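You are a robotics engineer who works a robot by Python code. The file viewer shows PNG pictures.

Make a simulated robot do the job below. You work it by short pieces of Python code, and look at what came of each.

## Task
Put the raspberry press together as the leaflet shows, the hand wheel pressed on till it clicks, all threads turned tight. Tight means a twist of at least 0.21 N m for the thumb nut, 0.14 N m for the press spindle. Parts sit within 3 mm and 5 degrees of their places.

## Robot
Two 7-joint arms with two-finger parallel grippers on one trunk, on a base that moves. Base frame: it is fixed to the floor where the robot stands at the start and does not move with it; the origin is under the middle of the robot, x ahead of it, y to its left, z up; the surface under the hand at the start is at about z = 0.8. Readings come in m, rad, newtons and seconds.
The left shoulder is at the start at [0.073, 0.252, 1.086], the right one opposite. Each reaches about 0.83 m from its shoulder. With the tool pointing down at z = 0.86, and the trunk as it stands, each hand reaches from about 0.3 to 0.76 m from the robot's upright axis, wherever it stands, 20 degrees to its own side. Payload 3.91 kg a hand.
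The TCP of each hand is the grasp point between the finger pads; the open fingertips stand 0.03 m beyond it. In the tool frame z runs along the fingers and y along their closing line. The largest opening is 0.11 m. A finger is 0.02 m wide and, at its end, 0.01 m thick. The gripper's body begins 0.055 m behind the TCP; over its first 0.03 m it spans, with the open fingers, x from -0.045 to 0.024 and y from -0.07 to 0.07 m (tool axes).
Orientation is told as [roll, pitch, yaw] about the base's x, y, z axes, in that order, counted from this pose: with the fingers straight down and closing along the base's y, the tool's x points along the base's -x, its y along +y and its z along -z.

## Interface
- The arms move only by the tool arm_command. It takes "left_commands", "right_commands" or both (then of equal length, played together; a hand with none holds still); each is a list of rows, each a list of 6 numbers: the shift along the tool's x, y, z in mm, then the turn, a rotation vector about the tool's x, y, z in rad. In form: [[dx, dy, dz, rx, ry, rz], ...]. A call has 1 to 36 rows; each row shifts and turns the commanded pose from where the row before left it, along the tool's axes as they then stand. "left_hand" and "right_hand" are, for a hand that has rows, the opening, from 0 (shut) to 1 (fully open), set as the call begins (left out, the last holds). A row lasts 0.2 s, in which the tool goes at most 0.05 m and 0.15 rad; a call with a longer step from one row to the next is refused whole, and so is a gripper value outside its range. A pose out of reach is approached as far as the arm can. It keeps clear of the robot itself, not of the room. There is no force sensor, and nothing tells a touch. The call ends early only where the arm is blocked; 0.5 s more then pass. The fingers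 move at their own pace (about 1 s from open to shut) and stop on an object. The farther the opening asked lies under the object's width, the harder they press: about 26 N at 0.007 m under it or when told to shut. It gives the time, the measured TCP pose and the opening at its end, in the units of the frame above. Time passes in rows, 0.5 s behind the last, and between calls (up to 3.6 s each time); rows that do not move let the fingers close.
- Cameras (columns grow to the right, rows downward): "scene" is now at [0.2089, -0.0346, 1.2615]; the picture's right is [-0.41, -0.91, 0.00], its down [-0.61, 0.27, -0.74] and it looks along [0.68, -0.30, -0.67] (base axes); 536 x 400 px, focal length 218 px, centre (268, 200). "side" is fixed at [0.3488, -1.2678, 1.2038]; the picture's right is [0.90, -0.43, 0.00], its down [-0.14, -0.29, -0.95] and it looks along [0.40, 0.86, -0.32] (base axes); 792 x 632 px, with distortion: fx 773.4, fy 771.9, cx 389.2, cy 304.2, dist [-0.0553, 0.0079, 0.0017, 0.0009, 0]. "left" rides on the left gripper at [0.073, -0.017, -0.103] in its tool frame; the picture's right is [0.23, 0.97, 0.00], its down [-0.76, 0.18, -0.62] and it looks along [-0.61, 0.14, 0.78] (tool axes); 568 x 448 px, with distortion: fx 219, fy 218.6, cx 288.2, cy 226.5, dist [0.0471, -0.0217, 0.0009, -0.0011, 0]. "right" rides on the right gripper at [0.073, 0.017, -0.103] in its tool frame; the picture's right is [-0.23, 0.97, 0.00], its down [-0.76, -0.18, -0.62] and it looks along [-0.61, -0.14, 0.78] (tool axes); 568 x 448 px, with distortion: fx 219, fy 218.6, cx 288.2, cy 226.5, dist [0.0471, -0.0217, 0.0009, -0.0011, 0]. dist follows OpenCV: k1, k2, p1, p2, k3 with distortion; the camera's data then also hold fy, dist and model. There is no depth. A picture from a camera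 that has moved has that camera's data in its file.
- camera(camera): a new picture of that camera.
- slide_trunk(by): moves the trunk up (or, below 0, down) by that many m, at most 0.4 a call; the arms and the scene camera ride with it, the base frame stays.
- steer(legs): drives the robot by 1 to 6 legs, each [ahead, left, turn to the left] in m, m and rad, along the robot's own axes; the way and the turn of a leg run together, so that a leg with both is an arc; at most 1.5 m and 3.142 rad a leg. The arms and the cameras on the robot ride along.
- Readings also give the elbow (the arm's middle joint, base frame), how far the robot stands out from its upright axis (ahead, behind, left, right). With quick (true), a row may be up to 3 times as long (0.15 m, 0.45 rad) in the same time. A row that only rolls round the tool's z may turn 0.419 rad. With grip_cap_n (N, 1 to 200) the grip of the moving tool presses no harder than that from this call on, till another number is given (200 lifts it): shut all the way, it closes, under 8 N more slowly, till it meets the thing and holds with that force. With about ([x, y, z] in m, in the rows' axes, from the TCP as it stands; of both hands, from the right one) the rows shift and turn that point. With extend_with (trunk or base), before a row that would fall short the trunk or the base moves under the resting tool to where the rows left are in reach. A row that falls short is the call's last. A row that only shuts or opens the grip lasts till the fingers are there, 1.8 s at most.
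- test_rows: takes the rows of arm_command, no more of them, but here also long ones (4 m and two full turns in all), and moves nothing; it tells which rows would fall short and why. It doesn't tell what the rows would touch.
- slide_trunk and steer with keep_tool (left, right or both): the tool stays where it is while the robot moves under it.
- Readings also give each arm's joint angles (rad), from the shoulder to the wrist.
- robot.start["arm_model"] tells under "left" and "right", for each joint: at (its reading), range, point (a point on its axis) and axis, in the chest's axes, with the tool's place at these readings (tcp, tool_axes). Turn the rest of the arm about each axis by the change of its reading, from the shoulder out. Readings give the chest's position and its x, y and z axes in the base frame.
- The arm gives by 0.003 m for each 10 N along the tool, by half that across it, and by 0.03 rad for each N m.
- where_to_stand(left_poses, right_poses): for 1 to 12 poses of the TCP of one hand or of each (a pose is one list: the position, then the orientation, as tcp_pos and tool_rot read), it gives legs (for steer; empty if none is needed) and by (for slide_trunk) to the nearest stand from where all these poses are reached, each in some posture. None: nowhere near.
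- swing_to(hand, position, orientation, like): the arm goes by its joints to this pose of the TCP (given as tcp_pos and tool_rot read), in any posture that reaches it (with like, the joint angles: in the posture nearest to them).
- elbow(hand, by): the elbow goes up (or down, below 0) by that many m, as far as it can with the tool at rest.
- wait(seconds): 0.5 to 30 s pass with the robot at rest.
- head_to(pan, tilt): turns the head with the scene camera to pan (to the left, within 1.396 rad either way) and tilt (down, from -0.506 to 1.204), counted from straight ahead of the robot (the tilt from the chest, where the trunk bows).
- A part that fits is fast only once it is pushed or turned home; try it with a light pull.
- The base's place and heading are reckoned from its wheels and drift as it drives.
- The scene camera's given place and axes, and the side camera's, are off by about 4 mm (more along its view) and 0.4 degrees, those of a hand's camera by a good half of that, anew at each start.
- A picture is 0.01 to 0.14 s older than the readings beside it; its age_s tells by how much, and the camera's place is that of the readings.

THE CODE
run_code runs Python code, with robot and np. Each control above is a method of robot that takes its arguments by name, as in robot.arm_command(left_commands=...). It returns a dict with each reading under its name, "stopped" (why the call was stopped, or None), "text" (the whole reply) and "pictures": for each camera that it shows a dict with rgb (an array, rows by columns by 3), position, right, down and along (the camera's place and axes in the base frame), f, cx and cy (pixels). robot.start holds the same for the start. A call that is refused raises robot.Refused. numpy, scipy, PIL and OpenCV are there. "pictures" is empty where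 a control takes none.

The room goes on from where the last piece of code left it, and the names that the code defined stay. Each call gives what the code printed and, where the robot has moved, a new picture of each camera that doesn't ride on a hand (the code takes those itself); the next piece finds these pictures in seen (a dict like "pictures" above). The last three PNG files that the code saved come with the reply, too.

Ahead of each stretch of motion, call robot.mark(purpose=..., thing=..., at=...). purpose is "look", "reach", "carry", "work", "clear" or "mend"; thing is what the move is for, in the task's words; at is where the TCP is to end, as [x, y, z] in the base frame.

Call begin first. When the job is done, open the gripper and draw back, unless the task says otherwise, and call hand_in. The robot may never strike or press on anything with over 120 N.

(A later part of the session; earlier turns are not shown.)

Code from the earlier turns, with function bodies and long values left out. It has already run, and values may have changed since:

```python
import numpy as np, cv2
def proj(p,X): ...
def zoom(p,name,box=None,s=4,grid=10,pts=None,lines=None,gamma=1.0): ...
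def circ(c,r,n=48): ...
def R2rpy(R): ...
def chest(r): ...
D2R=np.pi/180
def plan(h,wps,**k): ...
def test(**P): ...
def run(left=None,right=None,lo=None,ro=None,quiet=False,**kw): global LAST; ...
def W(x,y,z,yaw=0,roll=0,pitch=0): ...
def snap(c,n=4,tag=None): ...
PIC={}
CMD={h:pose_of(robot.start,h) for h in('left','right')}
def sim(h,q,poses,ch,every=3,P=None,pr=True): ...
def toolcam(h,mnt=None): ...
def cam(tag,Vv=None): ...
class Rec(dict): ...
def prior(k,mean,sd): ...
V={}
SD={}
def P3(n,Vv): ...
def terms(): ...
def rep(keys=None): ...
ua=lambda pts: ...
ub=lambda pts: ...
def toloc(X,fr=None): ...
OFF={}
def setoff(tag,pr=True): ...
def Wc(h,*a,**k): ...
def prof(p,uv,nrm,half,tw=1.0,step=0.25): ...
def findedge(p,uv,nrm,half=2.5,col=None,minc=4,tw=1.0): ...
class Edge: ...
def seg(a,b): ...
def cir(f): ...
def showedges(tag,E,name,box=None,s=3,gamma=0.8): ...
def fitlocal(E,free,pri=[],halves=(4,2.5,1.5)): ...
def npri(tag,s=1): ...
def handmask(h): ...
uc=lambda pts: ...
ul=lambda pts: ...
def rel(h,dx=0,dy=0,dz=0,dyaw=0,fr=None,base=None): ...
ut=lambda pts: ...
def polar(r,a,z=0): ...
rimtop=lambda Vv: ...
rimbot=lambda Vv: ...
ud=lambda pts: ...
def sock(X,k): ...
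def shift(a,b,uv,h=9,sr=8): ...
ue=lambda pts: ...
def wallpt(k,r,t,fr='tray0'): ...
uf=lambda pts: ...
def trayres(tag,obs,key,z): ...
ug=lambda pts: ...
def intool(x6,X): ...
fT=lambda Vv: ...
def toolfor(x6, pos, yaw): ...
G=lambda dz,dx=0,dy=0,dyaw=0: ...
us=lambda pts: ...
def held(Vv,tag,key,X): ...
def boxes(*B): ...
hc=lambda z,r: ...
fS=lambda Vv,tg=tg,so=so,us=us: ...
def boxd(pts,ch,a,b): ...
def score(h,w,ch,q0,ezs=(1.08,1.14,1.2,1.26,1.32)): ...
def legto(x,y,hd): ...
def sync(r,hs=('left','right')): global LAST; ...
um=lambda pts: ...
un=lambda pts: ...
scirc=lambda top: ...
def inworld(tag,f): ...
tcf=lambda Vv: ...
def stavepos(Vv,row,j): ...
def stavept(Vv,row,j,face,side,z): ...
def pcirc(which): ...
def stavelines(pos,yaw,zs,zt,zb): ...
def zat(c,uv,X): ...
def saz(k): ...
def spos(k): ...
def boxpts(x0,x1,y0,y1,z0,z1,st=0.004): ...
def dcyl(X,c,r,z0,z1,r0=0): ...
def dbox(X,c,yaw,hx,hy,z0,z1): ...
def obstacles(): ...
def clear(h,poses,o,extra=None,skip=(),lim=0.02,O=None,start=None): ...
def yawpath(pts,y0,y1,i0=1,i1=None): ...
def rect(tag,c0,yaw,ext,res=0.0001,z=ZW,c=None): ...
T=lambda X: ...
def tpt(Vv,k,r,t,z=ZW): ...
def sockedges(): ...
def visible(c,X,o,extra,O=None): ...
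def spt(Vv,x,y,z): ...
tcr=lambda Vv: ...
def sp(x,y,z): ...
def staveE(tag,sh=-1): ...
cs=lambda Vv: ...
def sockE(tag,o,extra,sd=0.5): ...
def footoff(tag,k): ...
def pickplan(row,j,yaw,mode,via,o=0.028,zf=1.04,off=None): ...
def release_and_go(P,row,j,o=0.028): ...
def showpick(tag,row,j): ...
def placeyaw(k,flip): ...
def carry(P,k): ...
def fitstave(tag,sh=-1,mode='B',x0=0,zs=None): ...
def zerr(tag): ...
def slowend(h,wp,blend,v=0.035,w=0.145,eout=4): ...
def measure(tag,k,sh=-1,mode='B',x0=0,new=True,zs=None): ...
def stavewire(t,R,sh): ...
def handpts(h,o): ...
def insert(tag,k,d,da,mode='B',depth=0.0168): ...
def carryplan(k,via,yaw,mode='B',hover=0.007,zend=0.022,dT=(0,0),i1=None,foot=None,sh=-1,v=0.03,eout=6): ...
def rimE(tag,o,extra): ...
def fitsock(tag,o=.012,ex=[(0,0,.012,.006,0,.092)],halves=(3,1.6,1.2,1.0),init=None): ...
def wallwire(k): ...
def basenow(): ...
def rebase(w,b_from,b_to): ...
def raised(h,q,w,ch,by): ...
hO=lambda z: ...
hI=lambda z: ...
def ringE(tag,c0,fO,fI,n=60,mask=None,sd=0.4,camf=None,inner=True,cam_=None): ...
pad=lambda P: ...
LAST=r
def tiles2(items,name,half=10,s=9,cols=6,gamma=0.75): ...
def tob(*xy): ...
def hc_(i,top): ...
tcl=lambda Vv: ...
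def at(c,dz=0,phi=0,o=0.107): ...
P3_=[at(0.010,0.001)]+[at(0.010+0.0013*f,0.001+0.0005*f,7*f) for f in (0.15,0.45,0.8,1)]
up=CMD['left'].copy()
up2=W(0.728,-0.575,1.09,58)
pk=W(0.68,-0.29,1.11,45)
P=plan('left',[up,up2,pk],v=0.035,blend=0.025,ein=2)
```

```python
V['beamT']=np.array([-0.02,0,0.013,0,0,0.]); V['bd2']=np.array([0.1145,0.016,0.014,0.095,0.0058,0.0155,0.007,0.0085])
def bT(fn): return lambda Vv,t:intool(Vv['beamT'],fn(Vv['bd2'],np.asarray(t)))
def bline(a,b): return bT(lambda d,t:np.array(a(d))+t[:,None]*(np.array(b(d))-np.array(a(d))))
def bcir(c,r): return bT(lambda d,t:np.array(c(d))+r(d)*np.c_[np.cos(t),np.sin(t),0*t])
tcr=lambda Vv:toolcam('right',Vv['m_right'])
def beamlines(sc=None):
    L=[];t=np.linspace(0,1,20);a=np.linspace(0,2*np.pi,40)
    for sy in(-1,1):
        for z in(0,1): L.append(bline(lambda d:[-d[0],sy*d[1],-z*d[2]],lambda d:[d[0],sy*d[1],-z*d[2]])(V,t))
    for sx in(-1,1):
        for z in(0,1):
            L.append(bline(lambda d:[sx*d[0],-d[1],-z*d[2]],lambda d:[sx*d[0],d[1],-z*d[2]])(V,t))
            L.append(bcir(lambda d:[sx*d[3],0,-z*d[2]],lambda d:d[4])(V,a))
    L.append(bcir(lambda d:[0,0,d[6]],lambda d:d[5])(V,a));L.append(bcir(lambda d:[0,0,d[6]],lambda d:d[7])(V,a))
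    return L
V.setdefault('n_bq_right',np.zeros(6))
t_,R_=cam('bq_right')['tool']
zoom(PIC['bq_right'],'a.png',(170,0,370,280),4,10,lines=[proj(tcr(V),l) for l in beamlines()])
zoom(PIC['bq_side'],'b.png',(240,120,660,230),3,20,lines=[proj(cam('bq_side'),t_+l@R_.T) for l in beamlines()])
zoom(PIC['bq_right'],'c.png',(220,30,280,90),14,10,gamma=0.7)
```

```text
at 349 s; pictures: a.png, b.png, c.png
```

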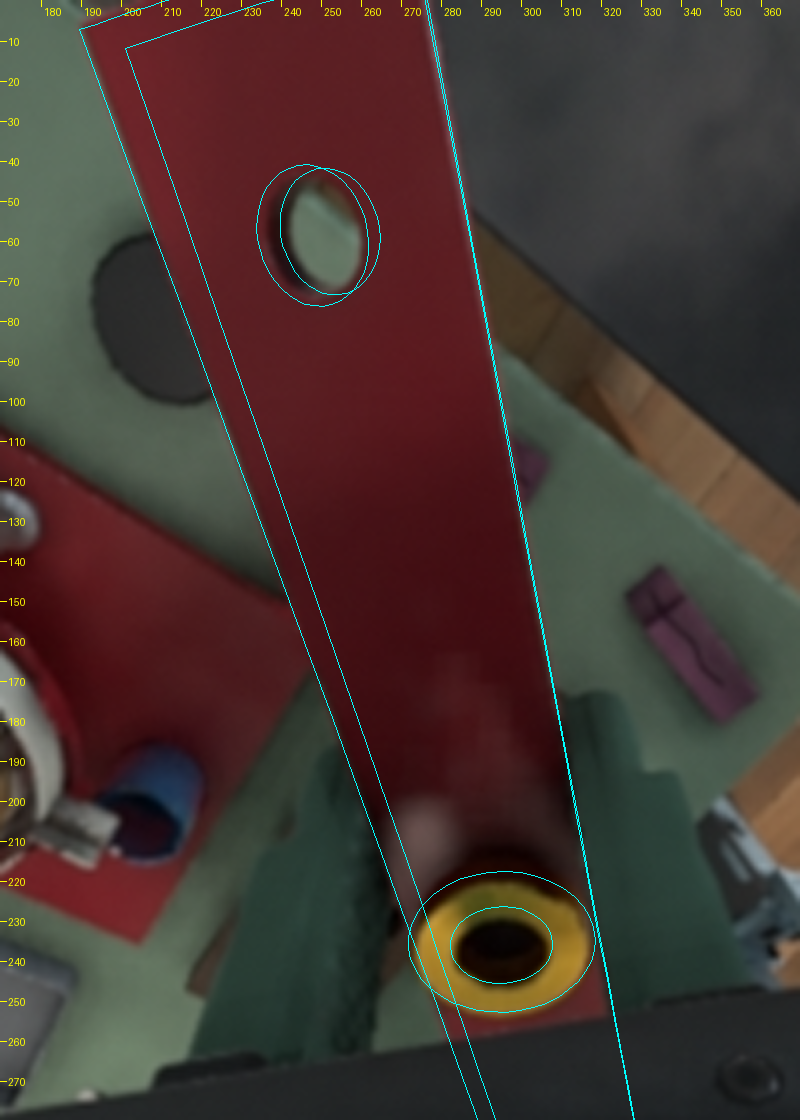

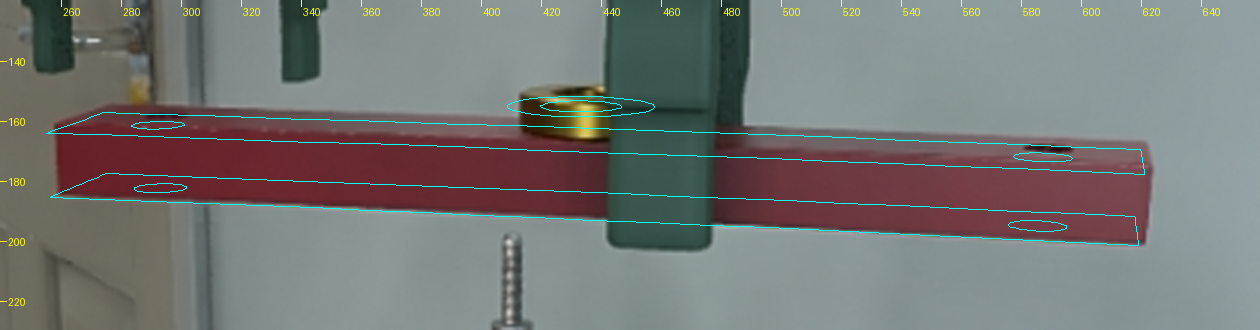

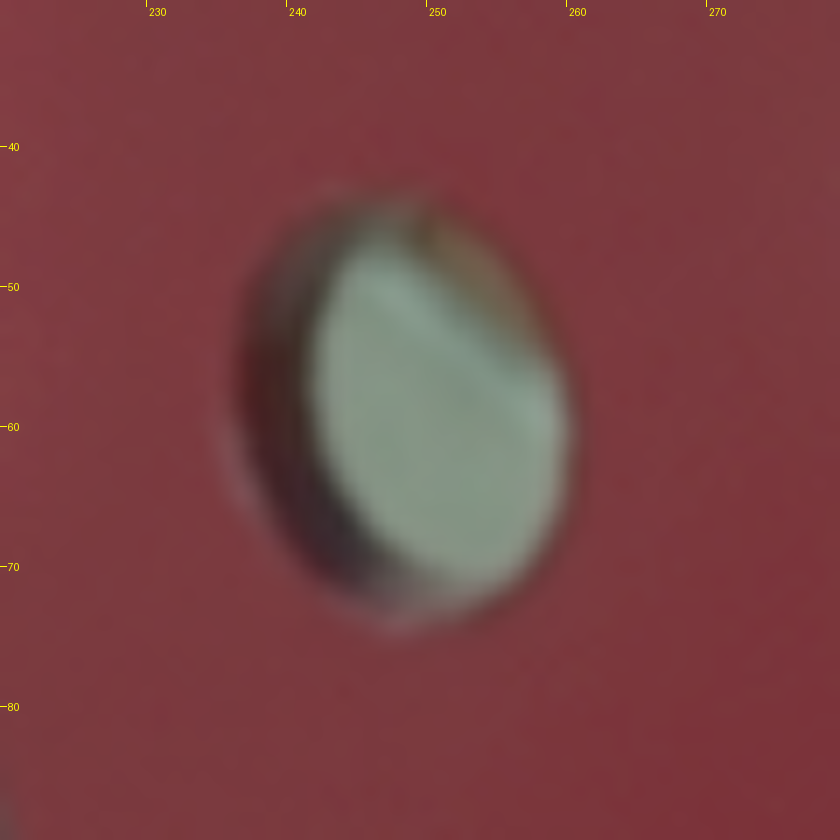

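```python
V['beamT']=np.array([-0.0195,0,0.0115,0,0,0.]); V['bd2']=np.array([0.1145,0.016,0.016,0.095,0.0049,0.0142,0.008,0.0078])
def beamE_hand(tag):
    A=np.linspace(0,2*np.pi,24,endpoint=False)
    return [Edge(tag,bline(lambda d:[-d[0],-d[1],0],lambda d:[0,-d[1],0]),np.linspace(0.05,0.6,14),camf=tcr),
       Edge(tag,bline(lambda d:[-d[0],d[1],0],lambda d:[0,d[1],0]),np.linspace(0.1,0.6,14),camf=tcr),
       Edge(tag,bcir(lambda d:[-d[3],0,0],lambda d:d[4]),A,camf=tcr),
       Edge(tag,bcir(lambda d:[0,0,d[6]],lambda d:d[5]),A,camf=tcr,col=None),
       Edge(tag,bcir(lambda d:[0,0,d[6]],lambda d:d[7]),A,camf=tcr)]
def beamE_side(tag,rt,sy=1):
    f=lambda fn:inworld(rt,fn)
    tt=np.r_[np.linspace(0.03,0.38,10),np.linspace(0.68,0.97,10)]
    return [Edge(tag,f(bline(lambda d:[-d[0],sy*d[1],-d[2]],lambda d:[d[0],sy*d[1],-d[2]])),1-tt),
            Edge(tag,f(bline(lambda d:[-d[0],-sy*d[1],0],lambda d:[d[0],-sy*d[1],0])),1-tt),
            Edge(tag,f(bline(lambda d:[-d[0],sy*d[1],-d[2]],lambda d:[-d[0],sy*d[1],0])),np.linspace(.2,.8,6)),
            Edge(tag,f(bline(lambda d:[d[0],sy*d[1],-d[2]],lambda d:[d[0],sy*d[1],0])),np.linspace(.2,.8,6))]
Eh=beamE_hand('bq_right'); Es=beamE_side('bq_side','bq_right')
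for e in Eh+Es: e.find(4)
showedges('bq_right',Eh,'a.png',(170,0,370,280),4); showedges('bq_side',Es,'b.png',(240,120,660,230),3)
```

```text
at 349 s; pictures: a.png, b.png
```

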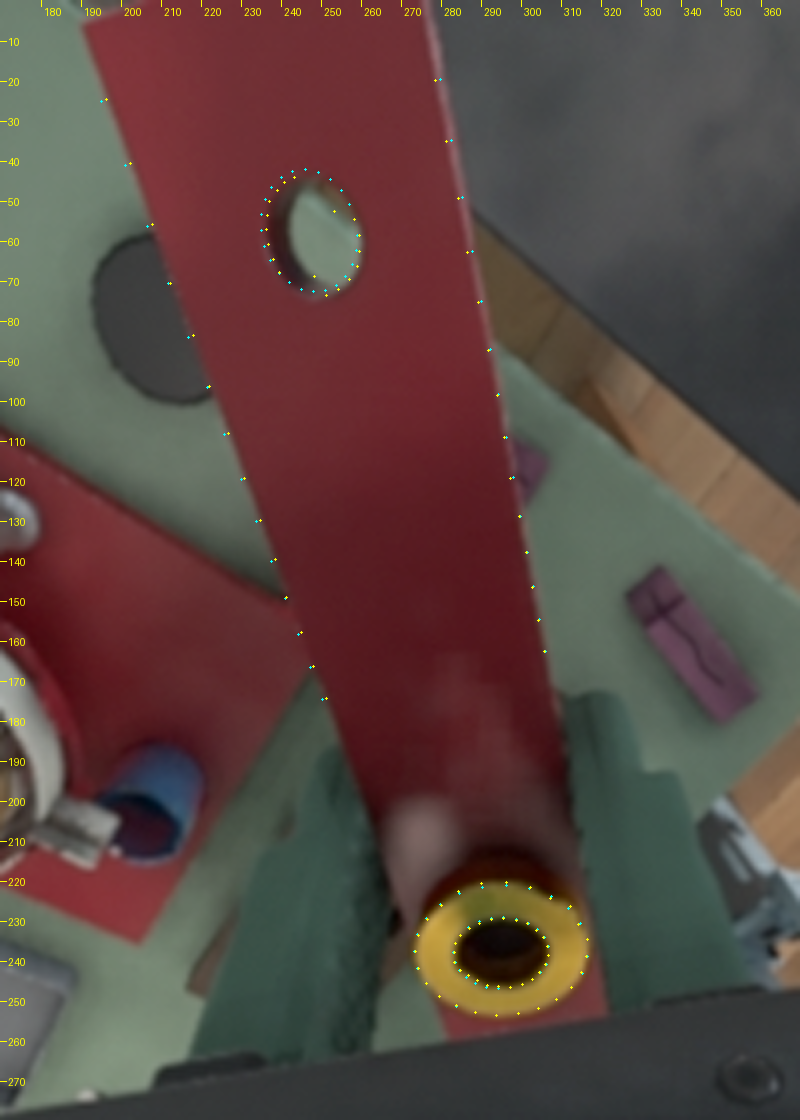

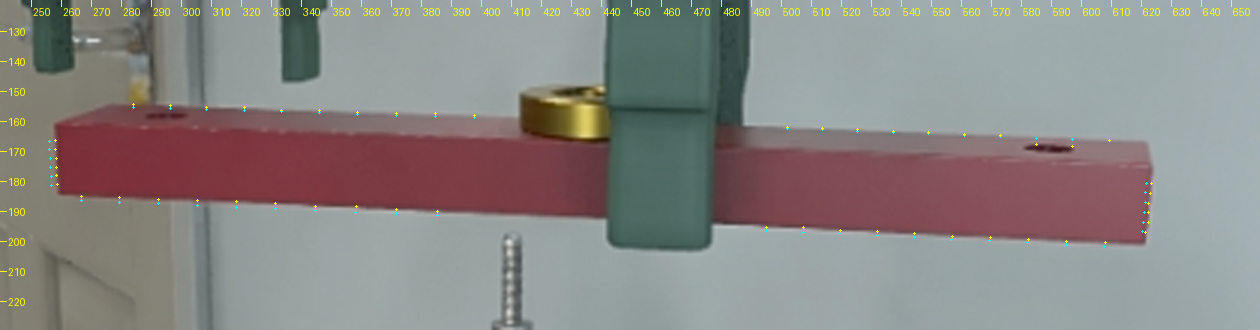

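```python
def beamE_hand(tag):
    A=np.linspace(0,2*np.pi,24,endpoint=False)
    return [Edge(tag,bline(lambda d:[-d[0],-d[1],0],lambda d:[0,-d[1],0]),np.linspace(0.05,0.6,14),camf=tcr),
       Edge(tag,bline(lambda d:[-d[0],d[1],0],lambda d:[0,d[1],0]),np.linspace(0.1,0.6,14),camf=tcr),
       Edge(tag,bcir(lambda d:[-d[3],0,0],lambda d:d[4]),A,camf=tcr,col=(1,-.5,-.5),minc=3),
       Edge(tag,bcir(lambda d:[0,0,d[6]],lambda d:d[5]),A,camf=tcr,col=None),
       Edge(tag,bcir(lambda d:[0,0,d[6]],lambda d:d[7]),A,camf=tcr)]
Eh=beamE_hand('bq_right')
pri=[npri('bq_right',1.5),prior('bd2',[0.115,0.016,0.016,0.095,0.0049,0.0142,0.008,0.0078],[.001,.0003,.001,.0005,.001,.001,.001,.001]),prior('beamT',[-0.0195,0,0.0115,0,0,0],[.003,.001,.003,.01,.02,.01])]
fitlocal(Eh+Es,['beamT','bd2','n_bq_right'],pri,halves=(3,2,1.5))
for k in['beamT','bd2','n_bq_right']: print(k,(V[k]*1000).round(2),(SD[k]*1000).round(2))
showedges('bq_right',Eh,'a.png',(220,30,280,90),14)
for n in['postL','postR','shL','shR']: print(n,P3(n,V))
pts=[proj(cam('bq_side'),P3(n,V)) for n in['postL','postR','shL','shR']]
zoom(PIC['bq_side'],'b.png',(390,185,530,285),8,10,pts=pts)
print(zerr('bq_right'),OFF)
```

```text
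n [14, 14, 0, 24, 24, 20, 19, 6, 0] rms [0.4, 0.51, None, 0.38, 0.21, 0.15, 0.14, 0.14, None]
beamT [-19.34   0.11  11.53   1.43  -2.35   0.81] [0.86 0.23 0.84 9.21 2.26 2.89]
bd2 [115.07  15.7   15.69  95.     4.9   14.1    8.13   7.61] [0.84 0.14 0.34 0.5  1.   0.25 0.83 0.21]
n_bq_right [ 0.11  0.01  0.5  -0.05 -0.06  0.01] [0.96 0.95 0.8  1.5  1.49 1.5 ]
postL [ 0.739  -0.5008  1.0358]
postR [ 0.7481 -0.6898  1.0358]
shL [ 0.739  -0.5008  1.0014]
shR [ 0.7481 -0.6898  1.0014]
[-0.0013  0.0003  0.     -0.0002  0.0001 -0.    ] {'right': array([ 0.0008, -0.0045,  0.0003, -0.0002,  0.0001,  0.0057]), 'left': array([-0.0004, -0.0042, -0.0001, -0.0002, -0.0007,  0.0054])}
at 349 s; pictures: a.png, b.png
```

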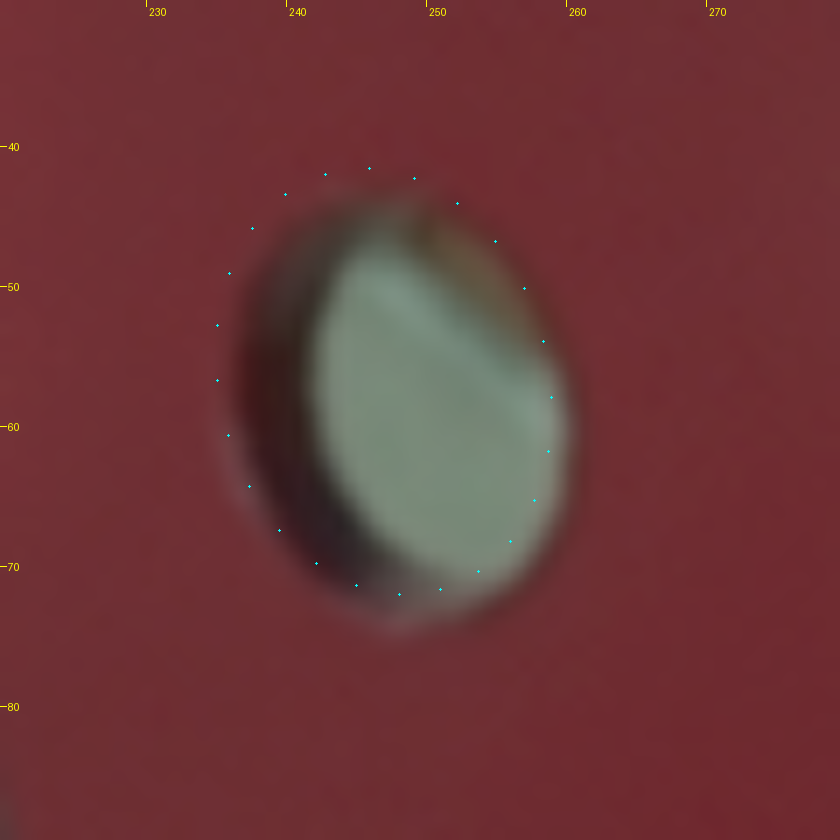

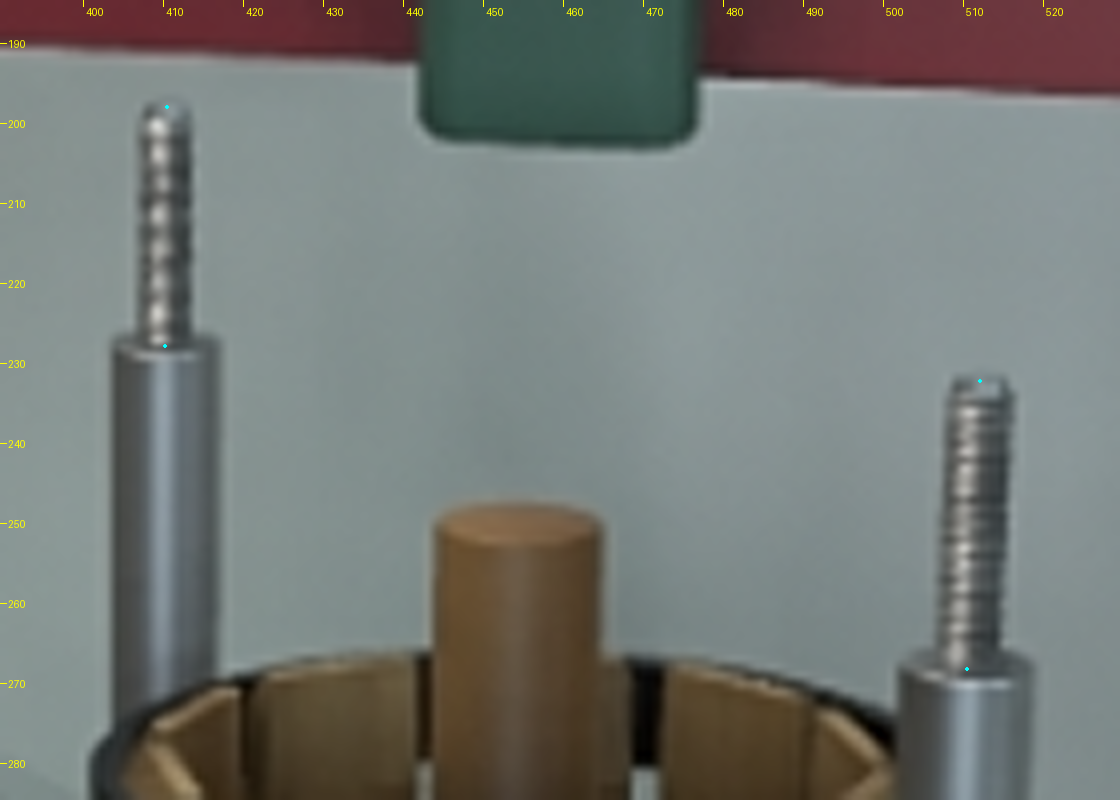

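```python
def beamE_hand(tag):
    A=np.linspace(0,2*np.pi,24,endpoint=False)
    return [Edge(tag,bline(lambda d:[-d[0],-d[1],0],lambda d:[0,-d[1],0]),np.linspace(0.05,0.6,14),camf=tcr),
       Edge(tag,bline(lambda d:[-d[0],d[1],0],lambda d:[0,d[1],0]),np.linspace(0.1,0.6,14),camf=tcr),
       Edge(tag,bcir(lambda d:[-d[3],0,0],lambda d:d[4]),A,camf=tcr,col=(-1,.3,.3),minc=2),
       Edge(tag,bcir(lambda d:[0,0,d[6]],lambda d:d[5]),A,camf=tcr,col=None),
       Edge(tag,bcir(lambda d:[0,0,d[6]],lambda d:d[7]),A,camf=tcr)]
Eh=beamE_hand('bq_right')
pri=[npri('bq_right',1.5),prior('bd2',[0.1146,0.016,0.016,0.0946,0.0049,0.0142,0.008,0.0078],[.001,.0003,.001,.0003,.001,.001,.001,.001]),prior('beamT',[-0.0195,0,0.0115,0,0,0],[.003,.001,.003,.01,.02,.01])]
fitlocal(Eh+Es,['beamT','bd2','n_bq_right'],pri,halves=(3,2,1.5))
for k in['beamT','bd2','n_bq_right']: print(k,(V[k]*1000).round(2),(SD[k]*1000).round(2))
showedges('bq_right',Eh,'a.png',(220,30,280,90),14)
bt=V['beamT'].copy()
tgt=toolfor(bt,[V['press'][0],V['press'][1],1.0358+0.006+0.016],V['press'][2]+np.pi/2); print(tgt,tgt[5]/D2R)
hov=tgt-OFF['right']
mid=hov.copy(); mid[2]+=0.035
P=plan('right',[mid,hov],v=0.04,blend=0.03)
print(len(P)); q=sim('right',LAST['right_joint angles'],P,chest(LAST),every=2)
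bp=intool(bt,np.array([[x,y,z] for x in np.linspace(-.115,.115,24) for y in(-.016,0,.016) for z in(0,-.016)]))
clear('right',P,0.032,extra={'beam':bp},lim=0.03)
test(right=P)
```

```text
n [14, 14, 24, 24, 24, 20, 19, 6, 6] rms [0.3, 0.58, 0.94, 0.38, 0.21, 0.17, 0.12, 0.15, 0.1]
beamT [-19.52   0.03  11.59   0.04  -2.13  -1.19] [0.32 0.19 0.71 9.14 2.27 2.73]
bd2 [114.39  15.71  15.68  94.52   4.85  14.12   8.     7.63] [0.29 0.13 0.34 0.28 0.14 0.22 0.71 0.2 ]
n_bq_right [ 0.96 -0.36  0.49 -0.05 -0.07 -0.03] [0.57 0.9  0.68 1.5  1.49 1.5 ]
[ 0.7445 -0.6148  1.0694  0.      0.      1.6201] 92.82698735514332
10
  1 [ 0.624 -0.806  1.134] 132 q [ 2.6   0.99 -1.95  2.14  1.98 -1.55 -1.17] elb [ 0.469 -1.073  1.317] err 0.0 clear 0.572
  3 [ 0.662 -0.744  1.124] 120 q [ 2.54  0.76 -1.96  1.98  1.99 -1.46 -0.91] elb [ 0.518 -1.016  1.337] err 0.0 clear 0.523
  5 [ 0.7   -0.682  1.115] 107 q [ 2.48  0.54 -1.96  1.78  2.02 -1.4  -0.7 ] elb [ 0.556 -0.952  1.344] err 0.0 clear 0.48
  7 [ 0.737 -0.621  1.102] 95 q [ 2.41  0.32 -1.98  1.54  2.05 -1.38 -0.53] elb [ 0.582 -0.884  1.338] err 0.0 clear 0.444
  9 [ 0.744 -0.61   1.069] 92 q [ 2.36  0.29 -2.    1.51  2.02 -1.32 -0.48] elb [ 0.592 -0.871  1.323] err 0.0 clear 0.423
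  min clear 0.423 max err 0.0
  clearances mm(row): beam-postR 6(9), beam-postL 6(9)
right 10 every row is in reach
at 349 s; pictures: scene, side, a.png
```

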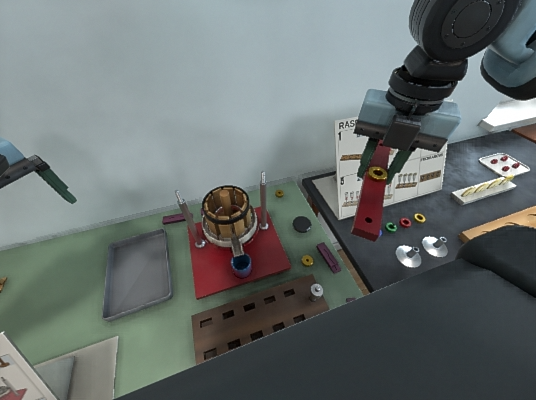

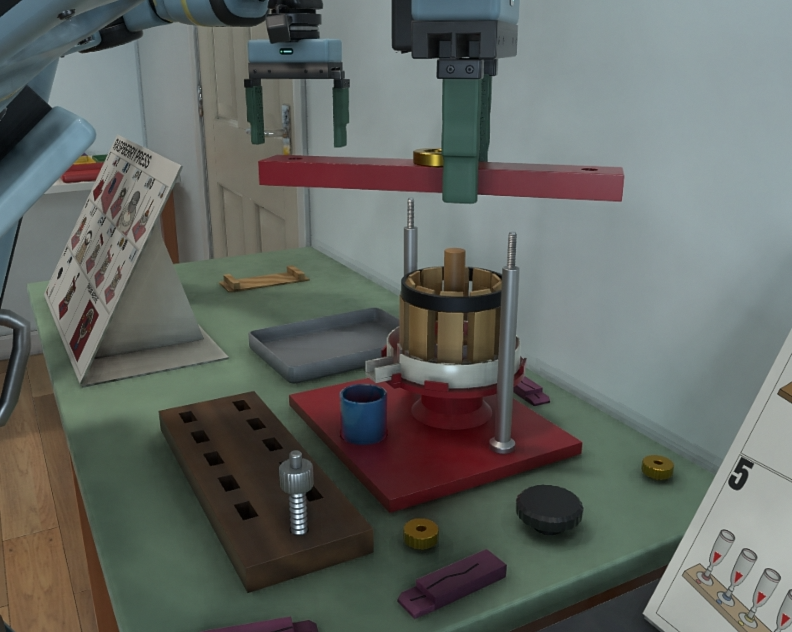

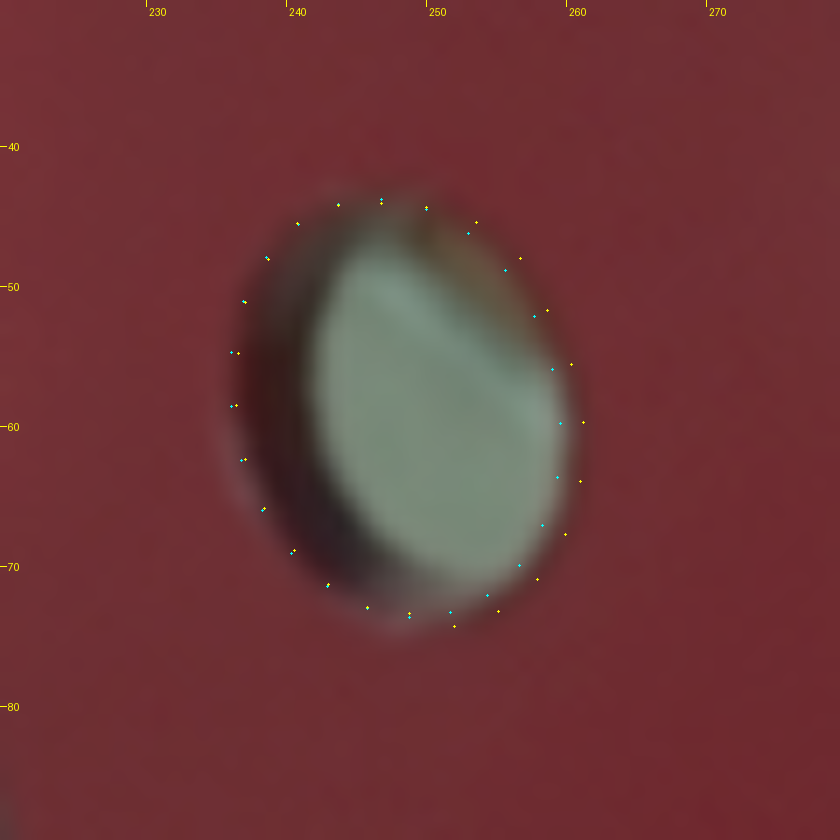

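```python
hov[2]-=0.001
P=plan('right',[mid,hov],v=0.036,blend=0.03)
robot.mark(purpose='carry',thing='cross-beam',at=[float(x) for x in hov[:3]])
r=run(right=P)
snap('right',tag='bh_right');snap('side',tag='bh_side');snap('scene',tag='bh_scene')
zoom(PIC['bh_right'],'a.png',(150,0,400,280),4,10)
zoom(PIC['bh_side'],'b.png',(380,140,560,290),6,10)
zoom(PIC['bh_right'],'c.png',(220,30,280,90),14,10,gamma=0.7)
```

```text
right tcp [ 0.7457 -0.6104  1.068 ] rpy [ 0.29 -0.06 92.59] err mm [ 2.  -0.1 -0.1] mrad [ 5. -1.  2.] open 0.0321 q [ 2.35  0.29 -2.    1.5   2.02 -1.33 -0.49] elb [0.5921, -0.8703, 1.3205]
t 351.7 stopped None base [0.2243, -0.5732, 0.054] chest [0.2537, -0.5706, 1.2028] 0.352
at 352 s; pictures: scene, side, a.png, b.png, c.png
```

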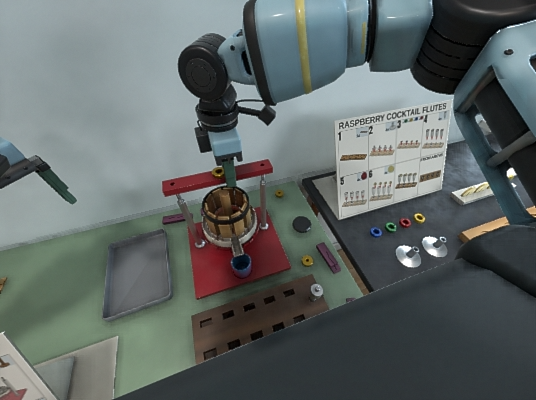

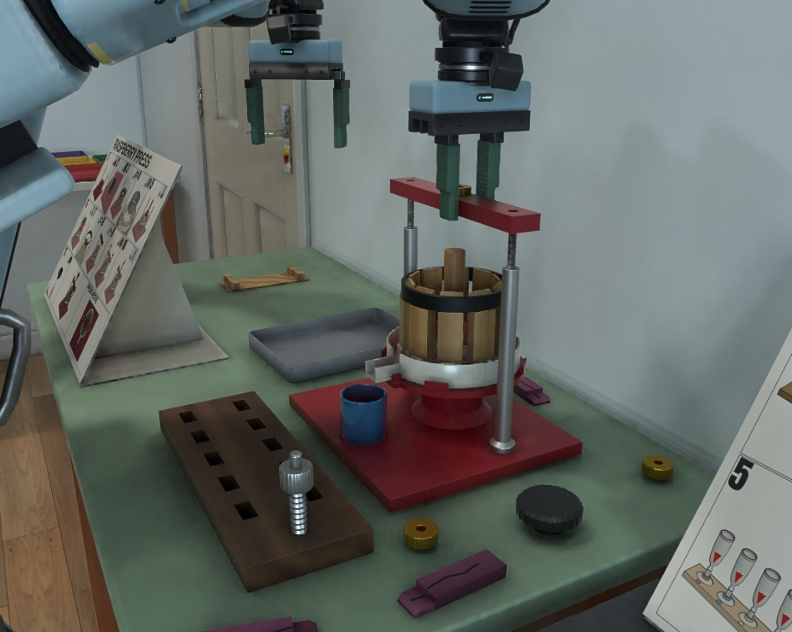

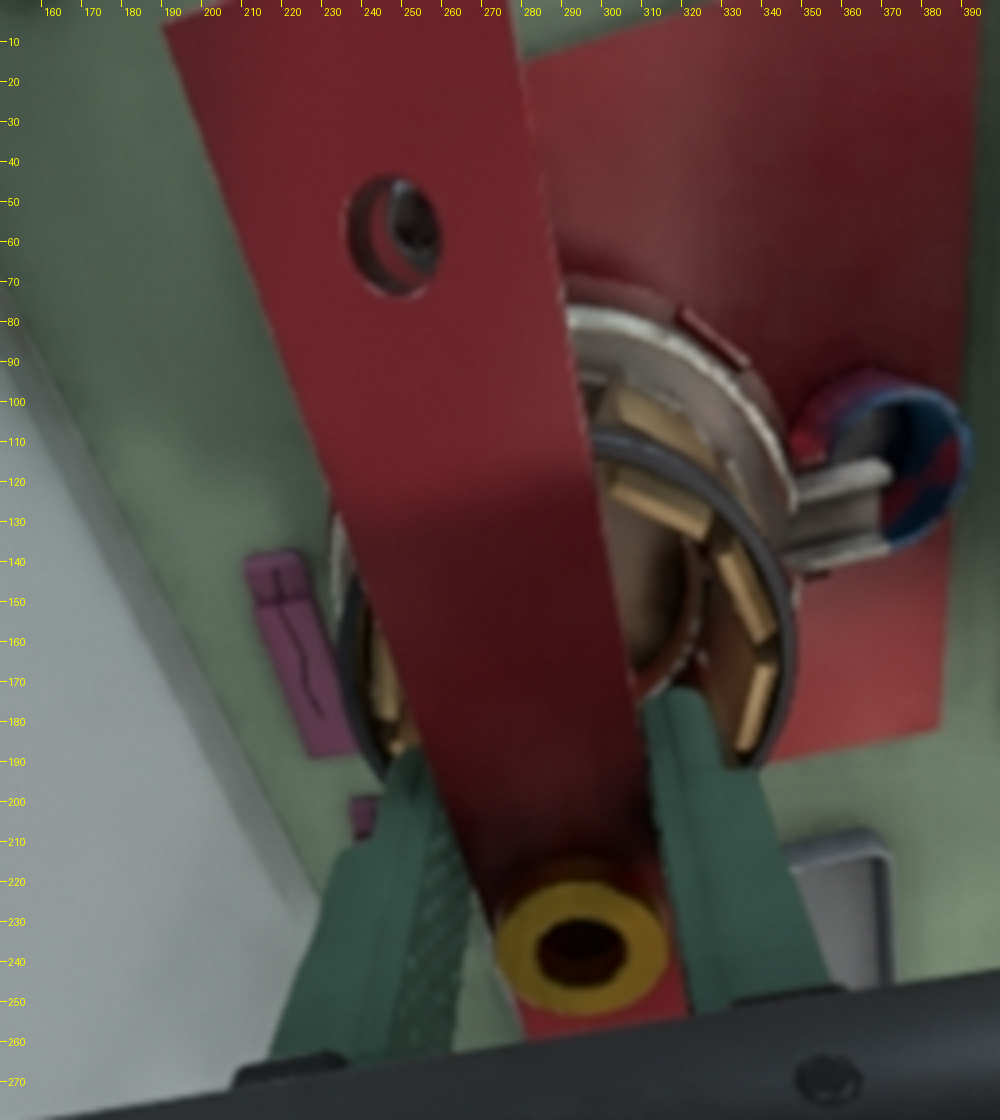

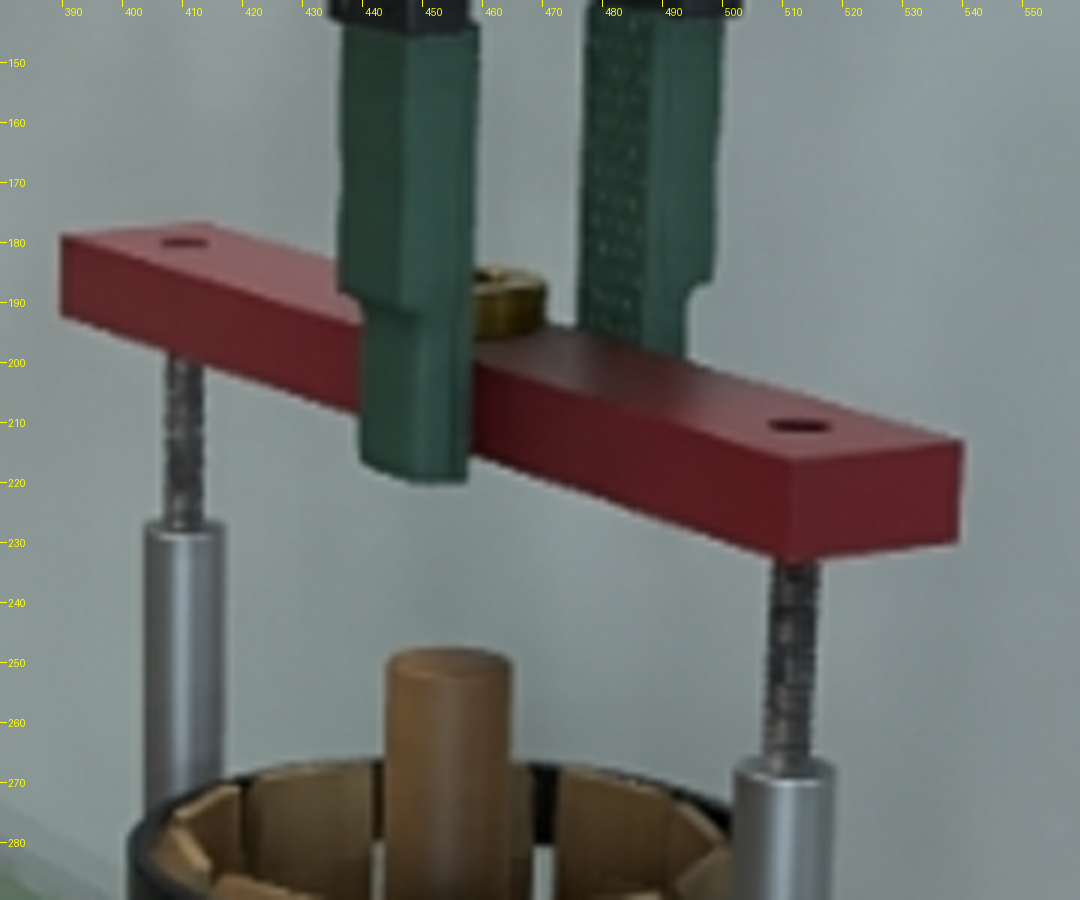

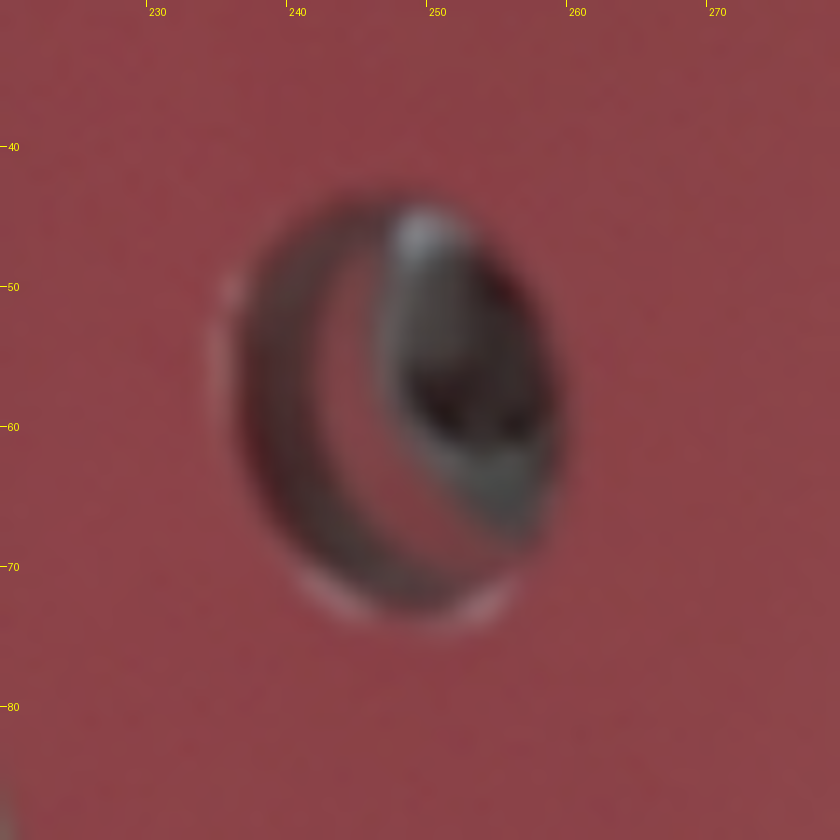

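```python
V['n_bh_right']=np.zeros(6)
def studlines(c):
    L=[]
    for n in('postL','postR'):
        p=P3(n,V); L+= [proj(c,circ(p,0.0038)),proj(c,circ(np.r_[p[:2],1.0014],0.008))]
    return L
f=lambda fn:inworld('bh_right',fn)
sy=1
Es2=[Edge('bh_side',f(bline(lambda d:[-d[0],sy*d[1],-d[2]],lambda d:[d[0],sy*d[1],-d[2]])),np.r_[np.linspace(0.02,0.33,10),np.linspace(.6,.8,5),.96,.98]),
     Edge('bh_side',f(bline(lambda d:[-d[0],-sy*d[1],0],lambda d:[d[0],-sy*d[1],0])),np.r_[np.linspace(0.02,0.28,10),np.linspace(.8,.97,6)]),
     Edge('bh_side',f(bline(lambda d:[-d[0],-sy*d[1],-d[2]],lambda d:[-d[0],-sy*d[1],0])),np.linspace(.2,.8,6)),
     Edge('bh_side',f(bline(lambda d:[-d[0],-sy*d[1],-d[2]],lambda d:[-d[0],sy*d[1],-d[2]])),np.linspace(.1,.7,6)),
     Edge('bh_side',f(bline(lambda d:[d[0],sy*d[1],-d[2]],lambda d:[d[0],sy*d[1],0])),np.linspace(.2,.8,6)),
     Edge('bh_side',f(bline(lambda d:[d[0],-sy*d[1],0],lambda d:[d[0],sy*d[1],0])),np.linspace(.2,.8,6))]
for e in Es2: e.find(3)
showedges('bh_side',Es2,'b.png',(380,160,560,290),6)
c=cam('bh_right')
zoom(PIC['bh_right'],'c.png',(220,30,280,90),14,10,gamma=0.7,lines=studlines(c))
pr=V['press']
zoom(PIC['bh_right'],'a.png',None,2,50,lines=[proj(c,np.array([P3(n,V) for n in['baseFL','baseFR','baseBR','baseBL','baseFL']])),proj(c,circ([pr[0],pr[1],0.963],0.0574))])
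```

```text
at 352 s; pictures: b.png, c.png, a.png
```

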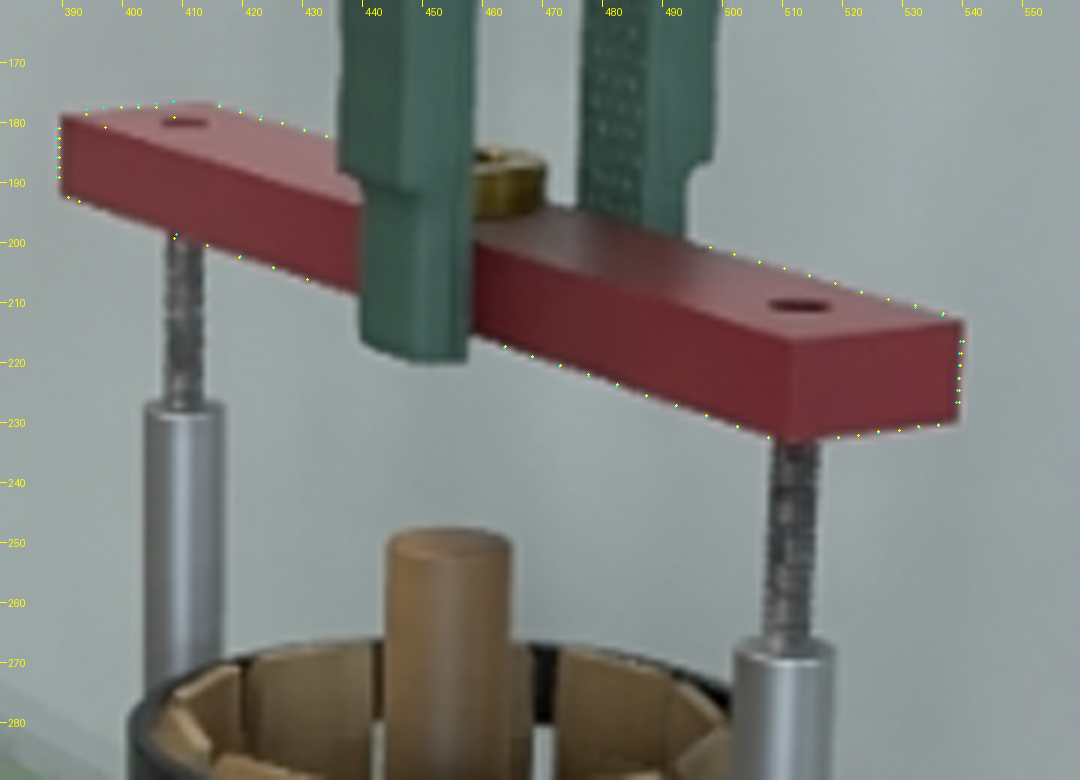

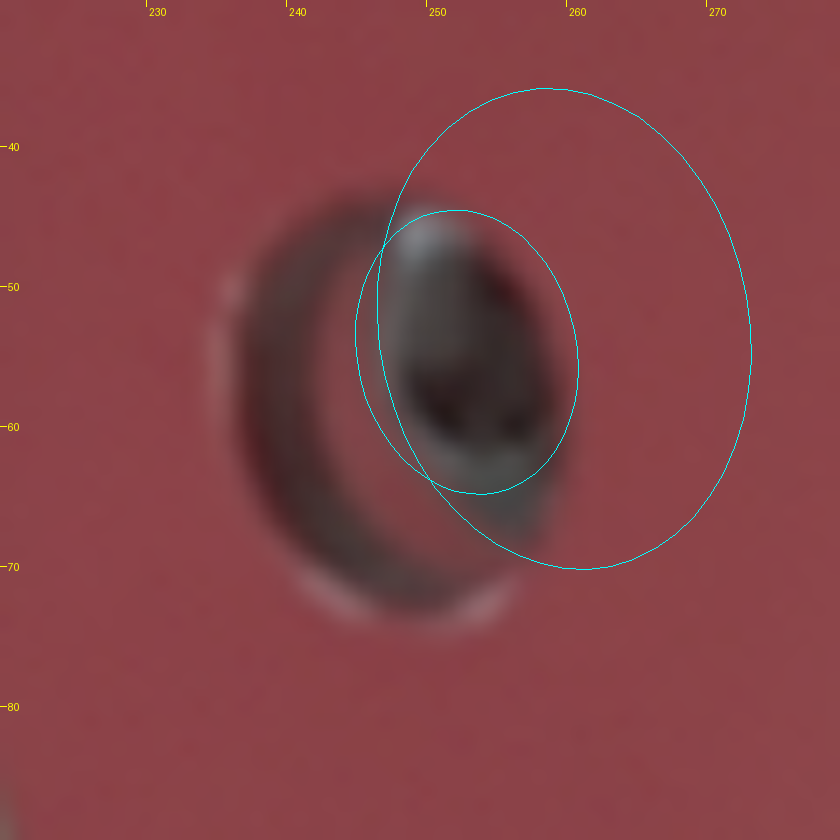

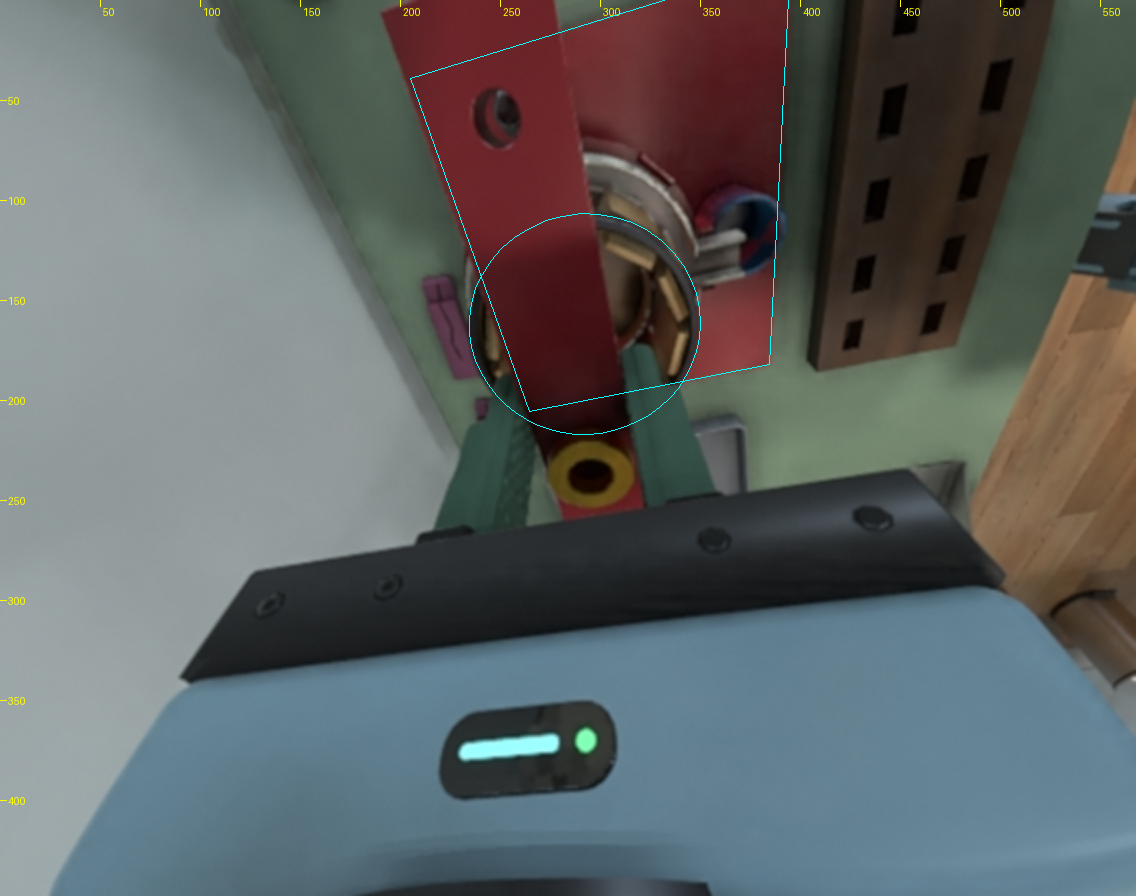

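```python
t1=lambda Vv:(proj(cam('bh_right',Vv),P3('postR',Vv))-np.array([253.8,54.0]))/0.8
Eb=[Edge('bh_right',seg('baseFL','baseFR'),np.r_[np.linspace(.03,.25,6),np.linspace(.65,.9,6)]),Edge('bh_right',seg('baseFL','baseBL'),np.linspace(.03,.25,6)),Edge('bh_right',seg('baseFR','baseBR'),np.linspace(.35,.55,6))]
fitlocal(Es2[:5]+Eb,['n_bh_right'],[npri('bh_right',1.5),t1],halves=(2,1.5))
print((V['n_bh_right']*1000).round(2),(SD['n_bh_right']*1000).round(2))
t_,R_=cam('bh_right')['tool']; d=V['bd2']
hR=t_+R_@intool(V['beamT'],[-d[3],0,-d[2]]); hL=t_+R_@intool(V['beamT'],[d[3],0,-d[2]])
print('R',((hR-P3('postR',V))*1000).round(2),'L',((hL-P3('postL',V))*1000).round(2)); print(R2rpy(R_)*1000, (CMD['right']*1000).round(1))
```

```text
n [17, 16, 6, 6, 6, 12, 6, 5] rms [0.2, 0.22, 0.09, 0.15, 0.15, 0.26, 0.12, 0.24]
[ 0.52  0.25 -0.13 -0.39  0.7  -0.09] [0.21 0.22 0.17 0.9  1.08 1.14]
R [0.39 1.35 4.2 ] L [0.11 1.15 4.6 ]
[   4.8131   -0.0021 1621.6565] [ 743.7 -610.3 1068.1    0.2   -0.1 1614.4]
at 352 s; pictures: none, as the robot has not moved
```

```python
a=rel('right',-0.0003,-0.00125,-0.002); b=rel('right',-0.0003,-0.00125,-0.009)
robot.mark(purpose='carry',thing='cross-beam',at=[float(x) for x in rel('right',-0.0003,-0.00125,-0.0385)[:3]])
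r=run(right=[a,(a+b)/2-np.array([0,0,-0.001,0,0,0]),b])
snap('right',tag='bi_right');snap('side',tag='bi_side')
print((zerr('bi_right')*1000).round(1))
zoom(PIC['bi_side'],'b.png',(380,140,560,290),6,10)
zoom(PIC['bi_right'],'c.png',(220,30,280,90),14,10,gamma=0.7)
```

```text
right tcp [ 0.7439 -0.6114  1.0601] rpy [ 0.17 -0.17 92.48] err mm [0.5 0.1 1. ] mrad [ 3. -3. -0.] open 0.0321 q [ 2.34  0.29 -2.    1.52  2.   -1.31 -0.48] elb [0.5943, -0.8752, 1.3173]
t 352.8 stopped None base [0.2244, -0.5732, 0.054] chest [0.254, -0.5706, 1.2028] 0.353
[-0.3  0.1  0.3  1.7 -1.3  0.1]
at 353 s; pictures: scene, side, b.png, c.png
```

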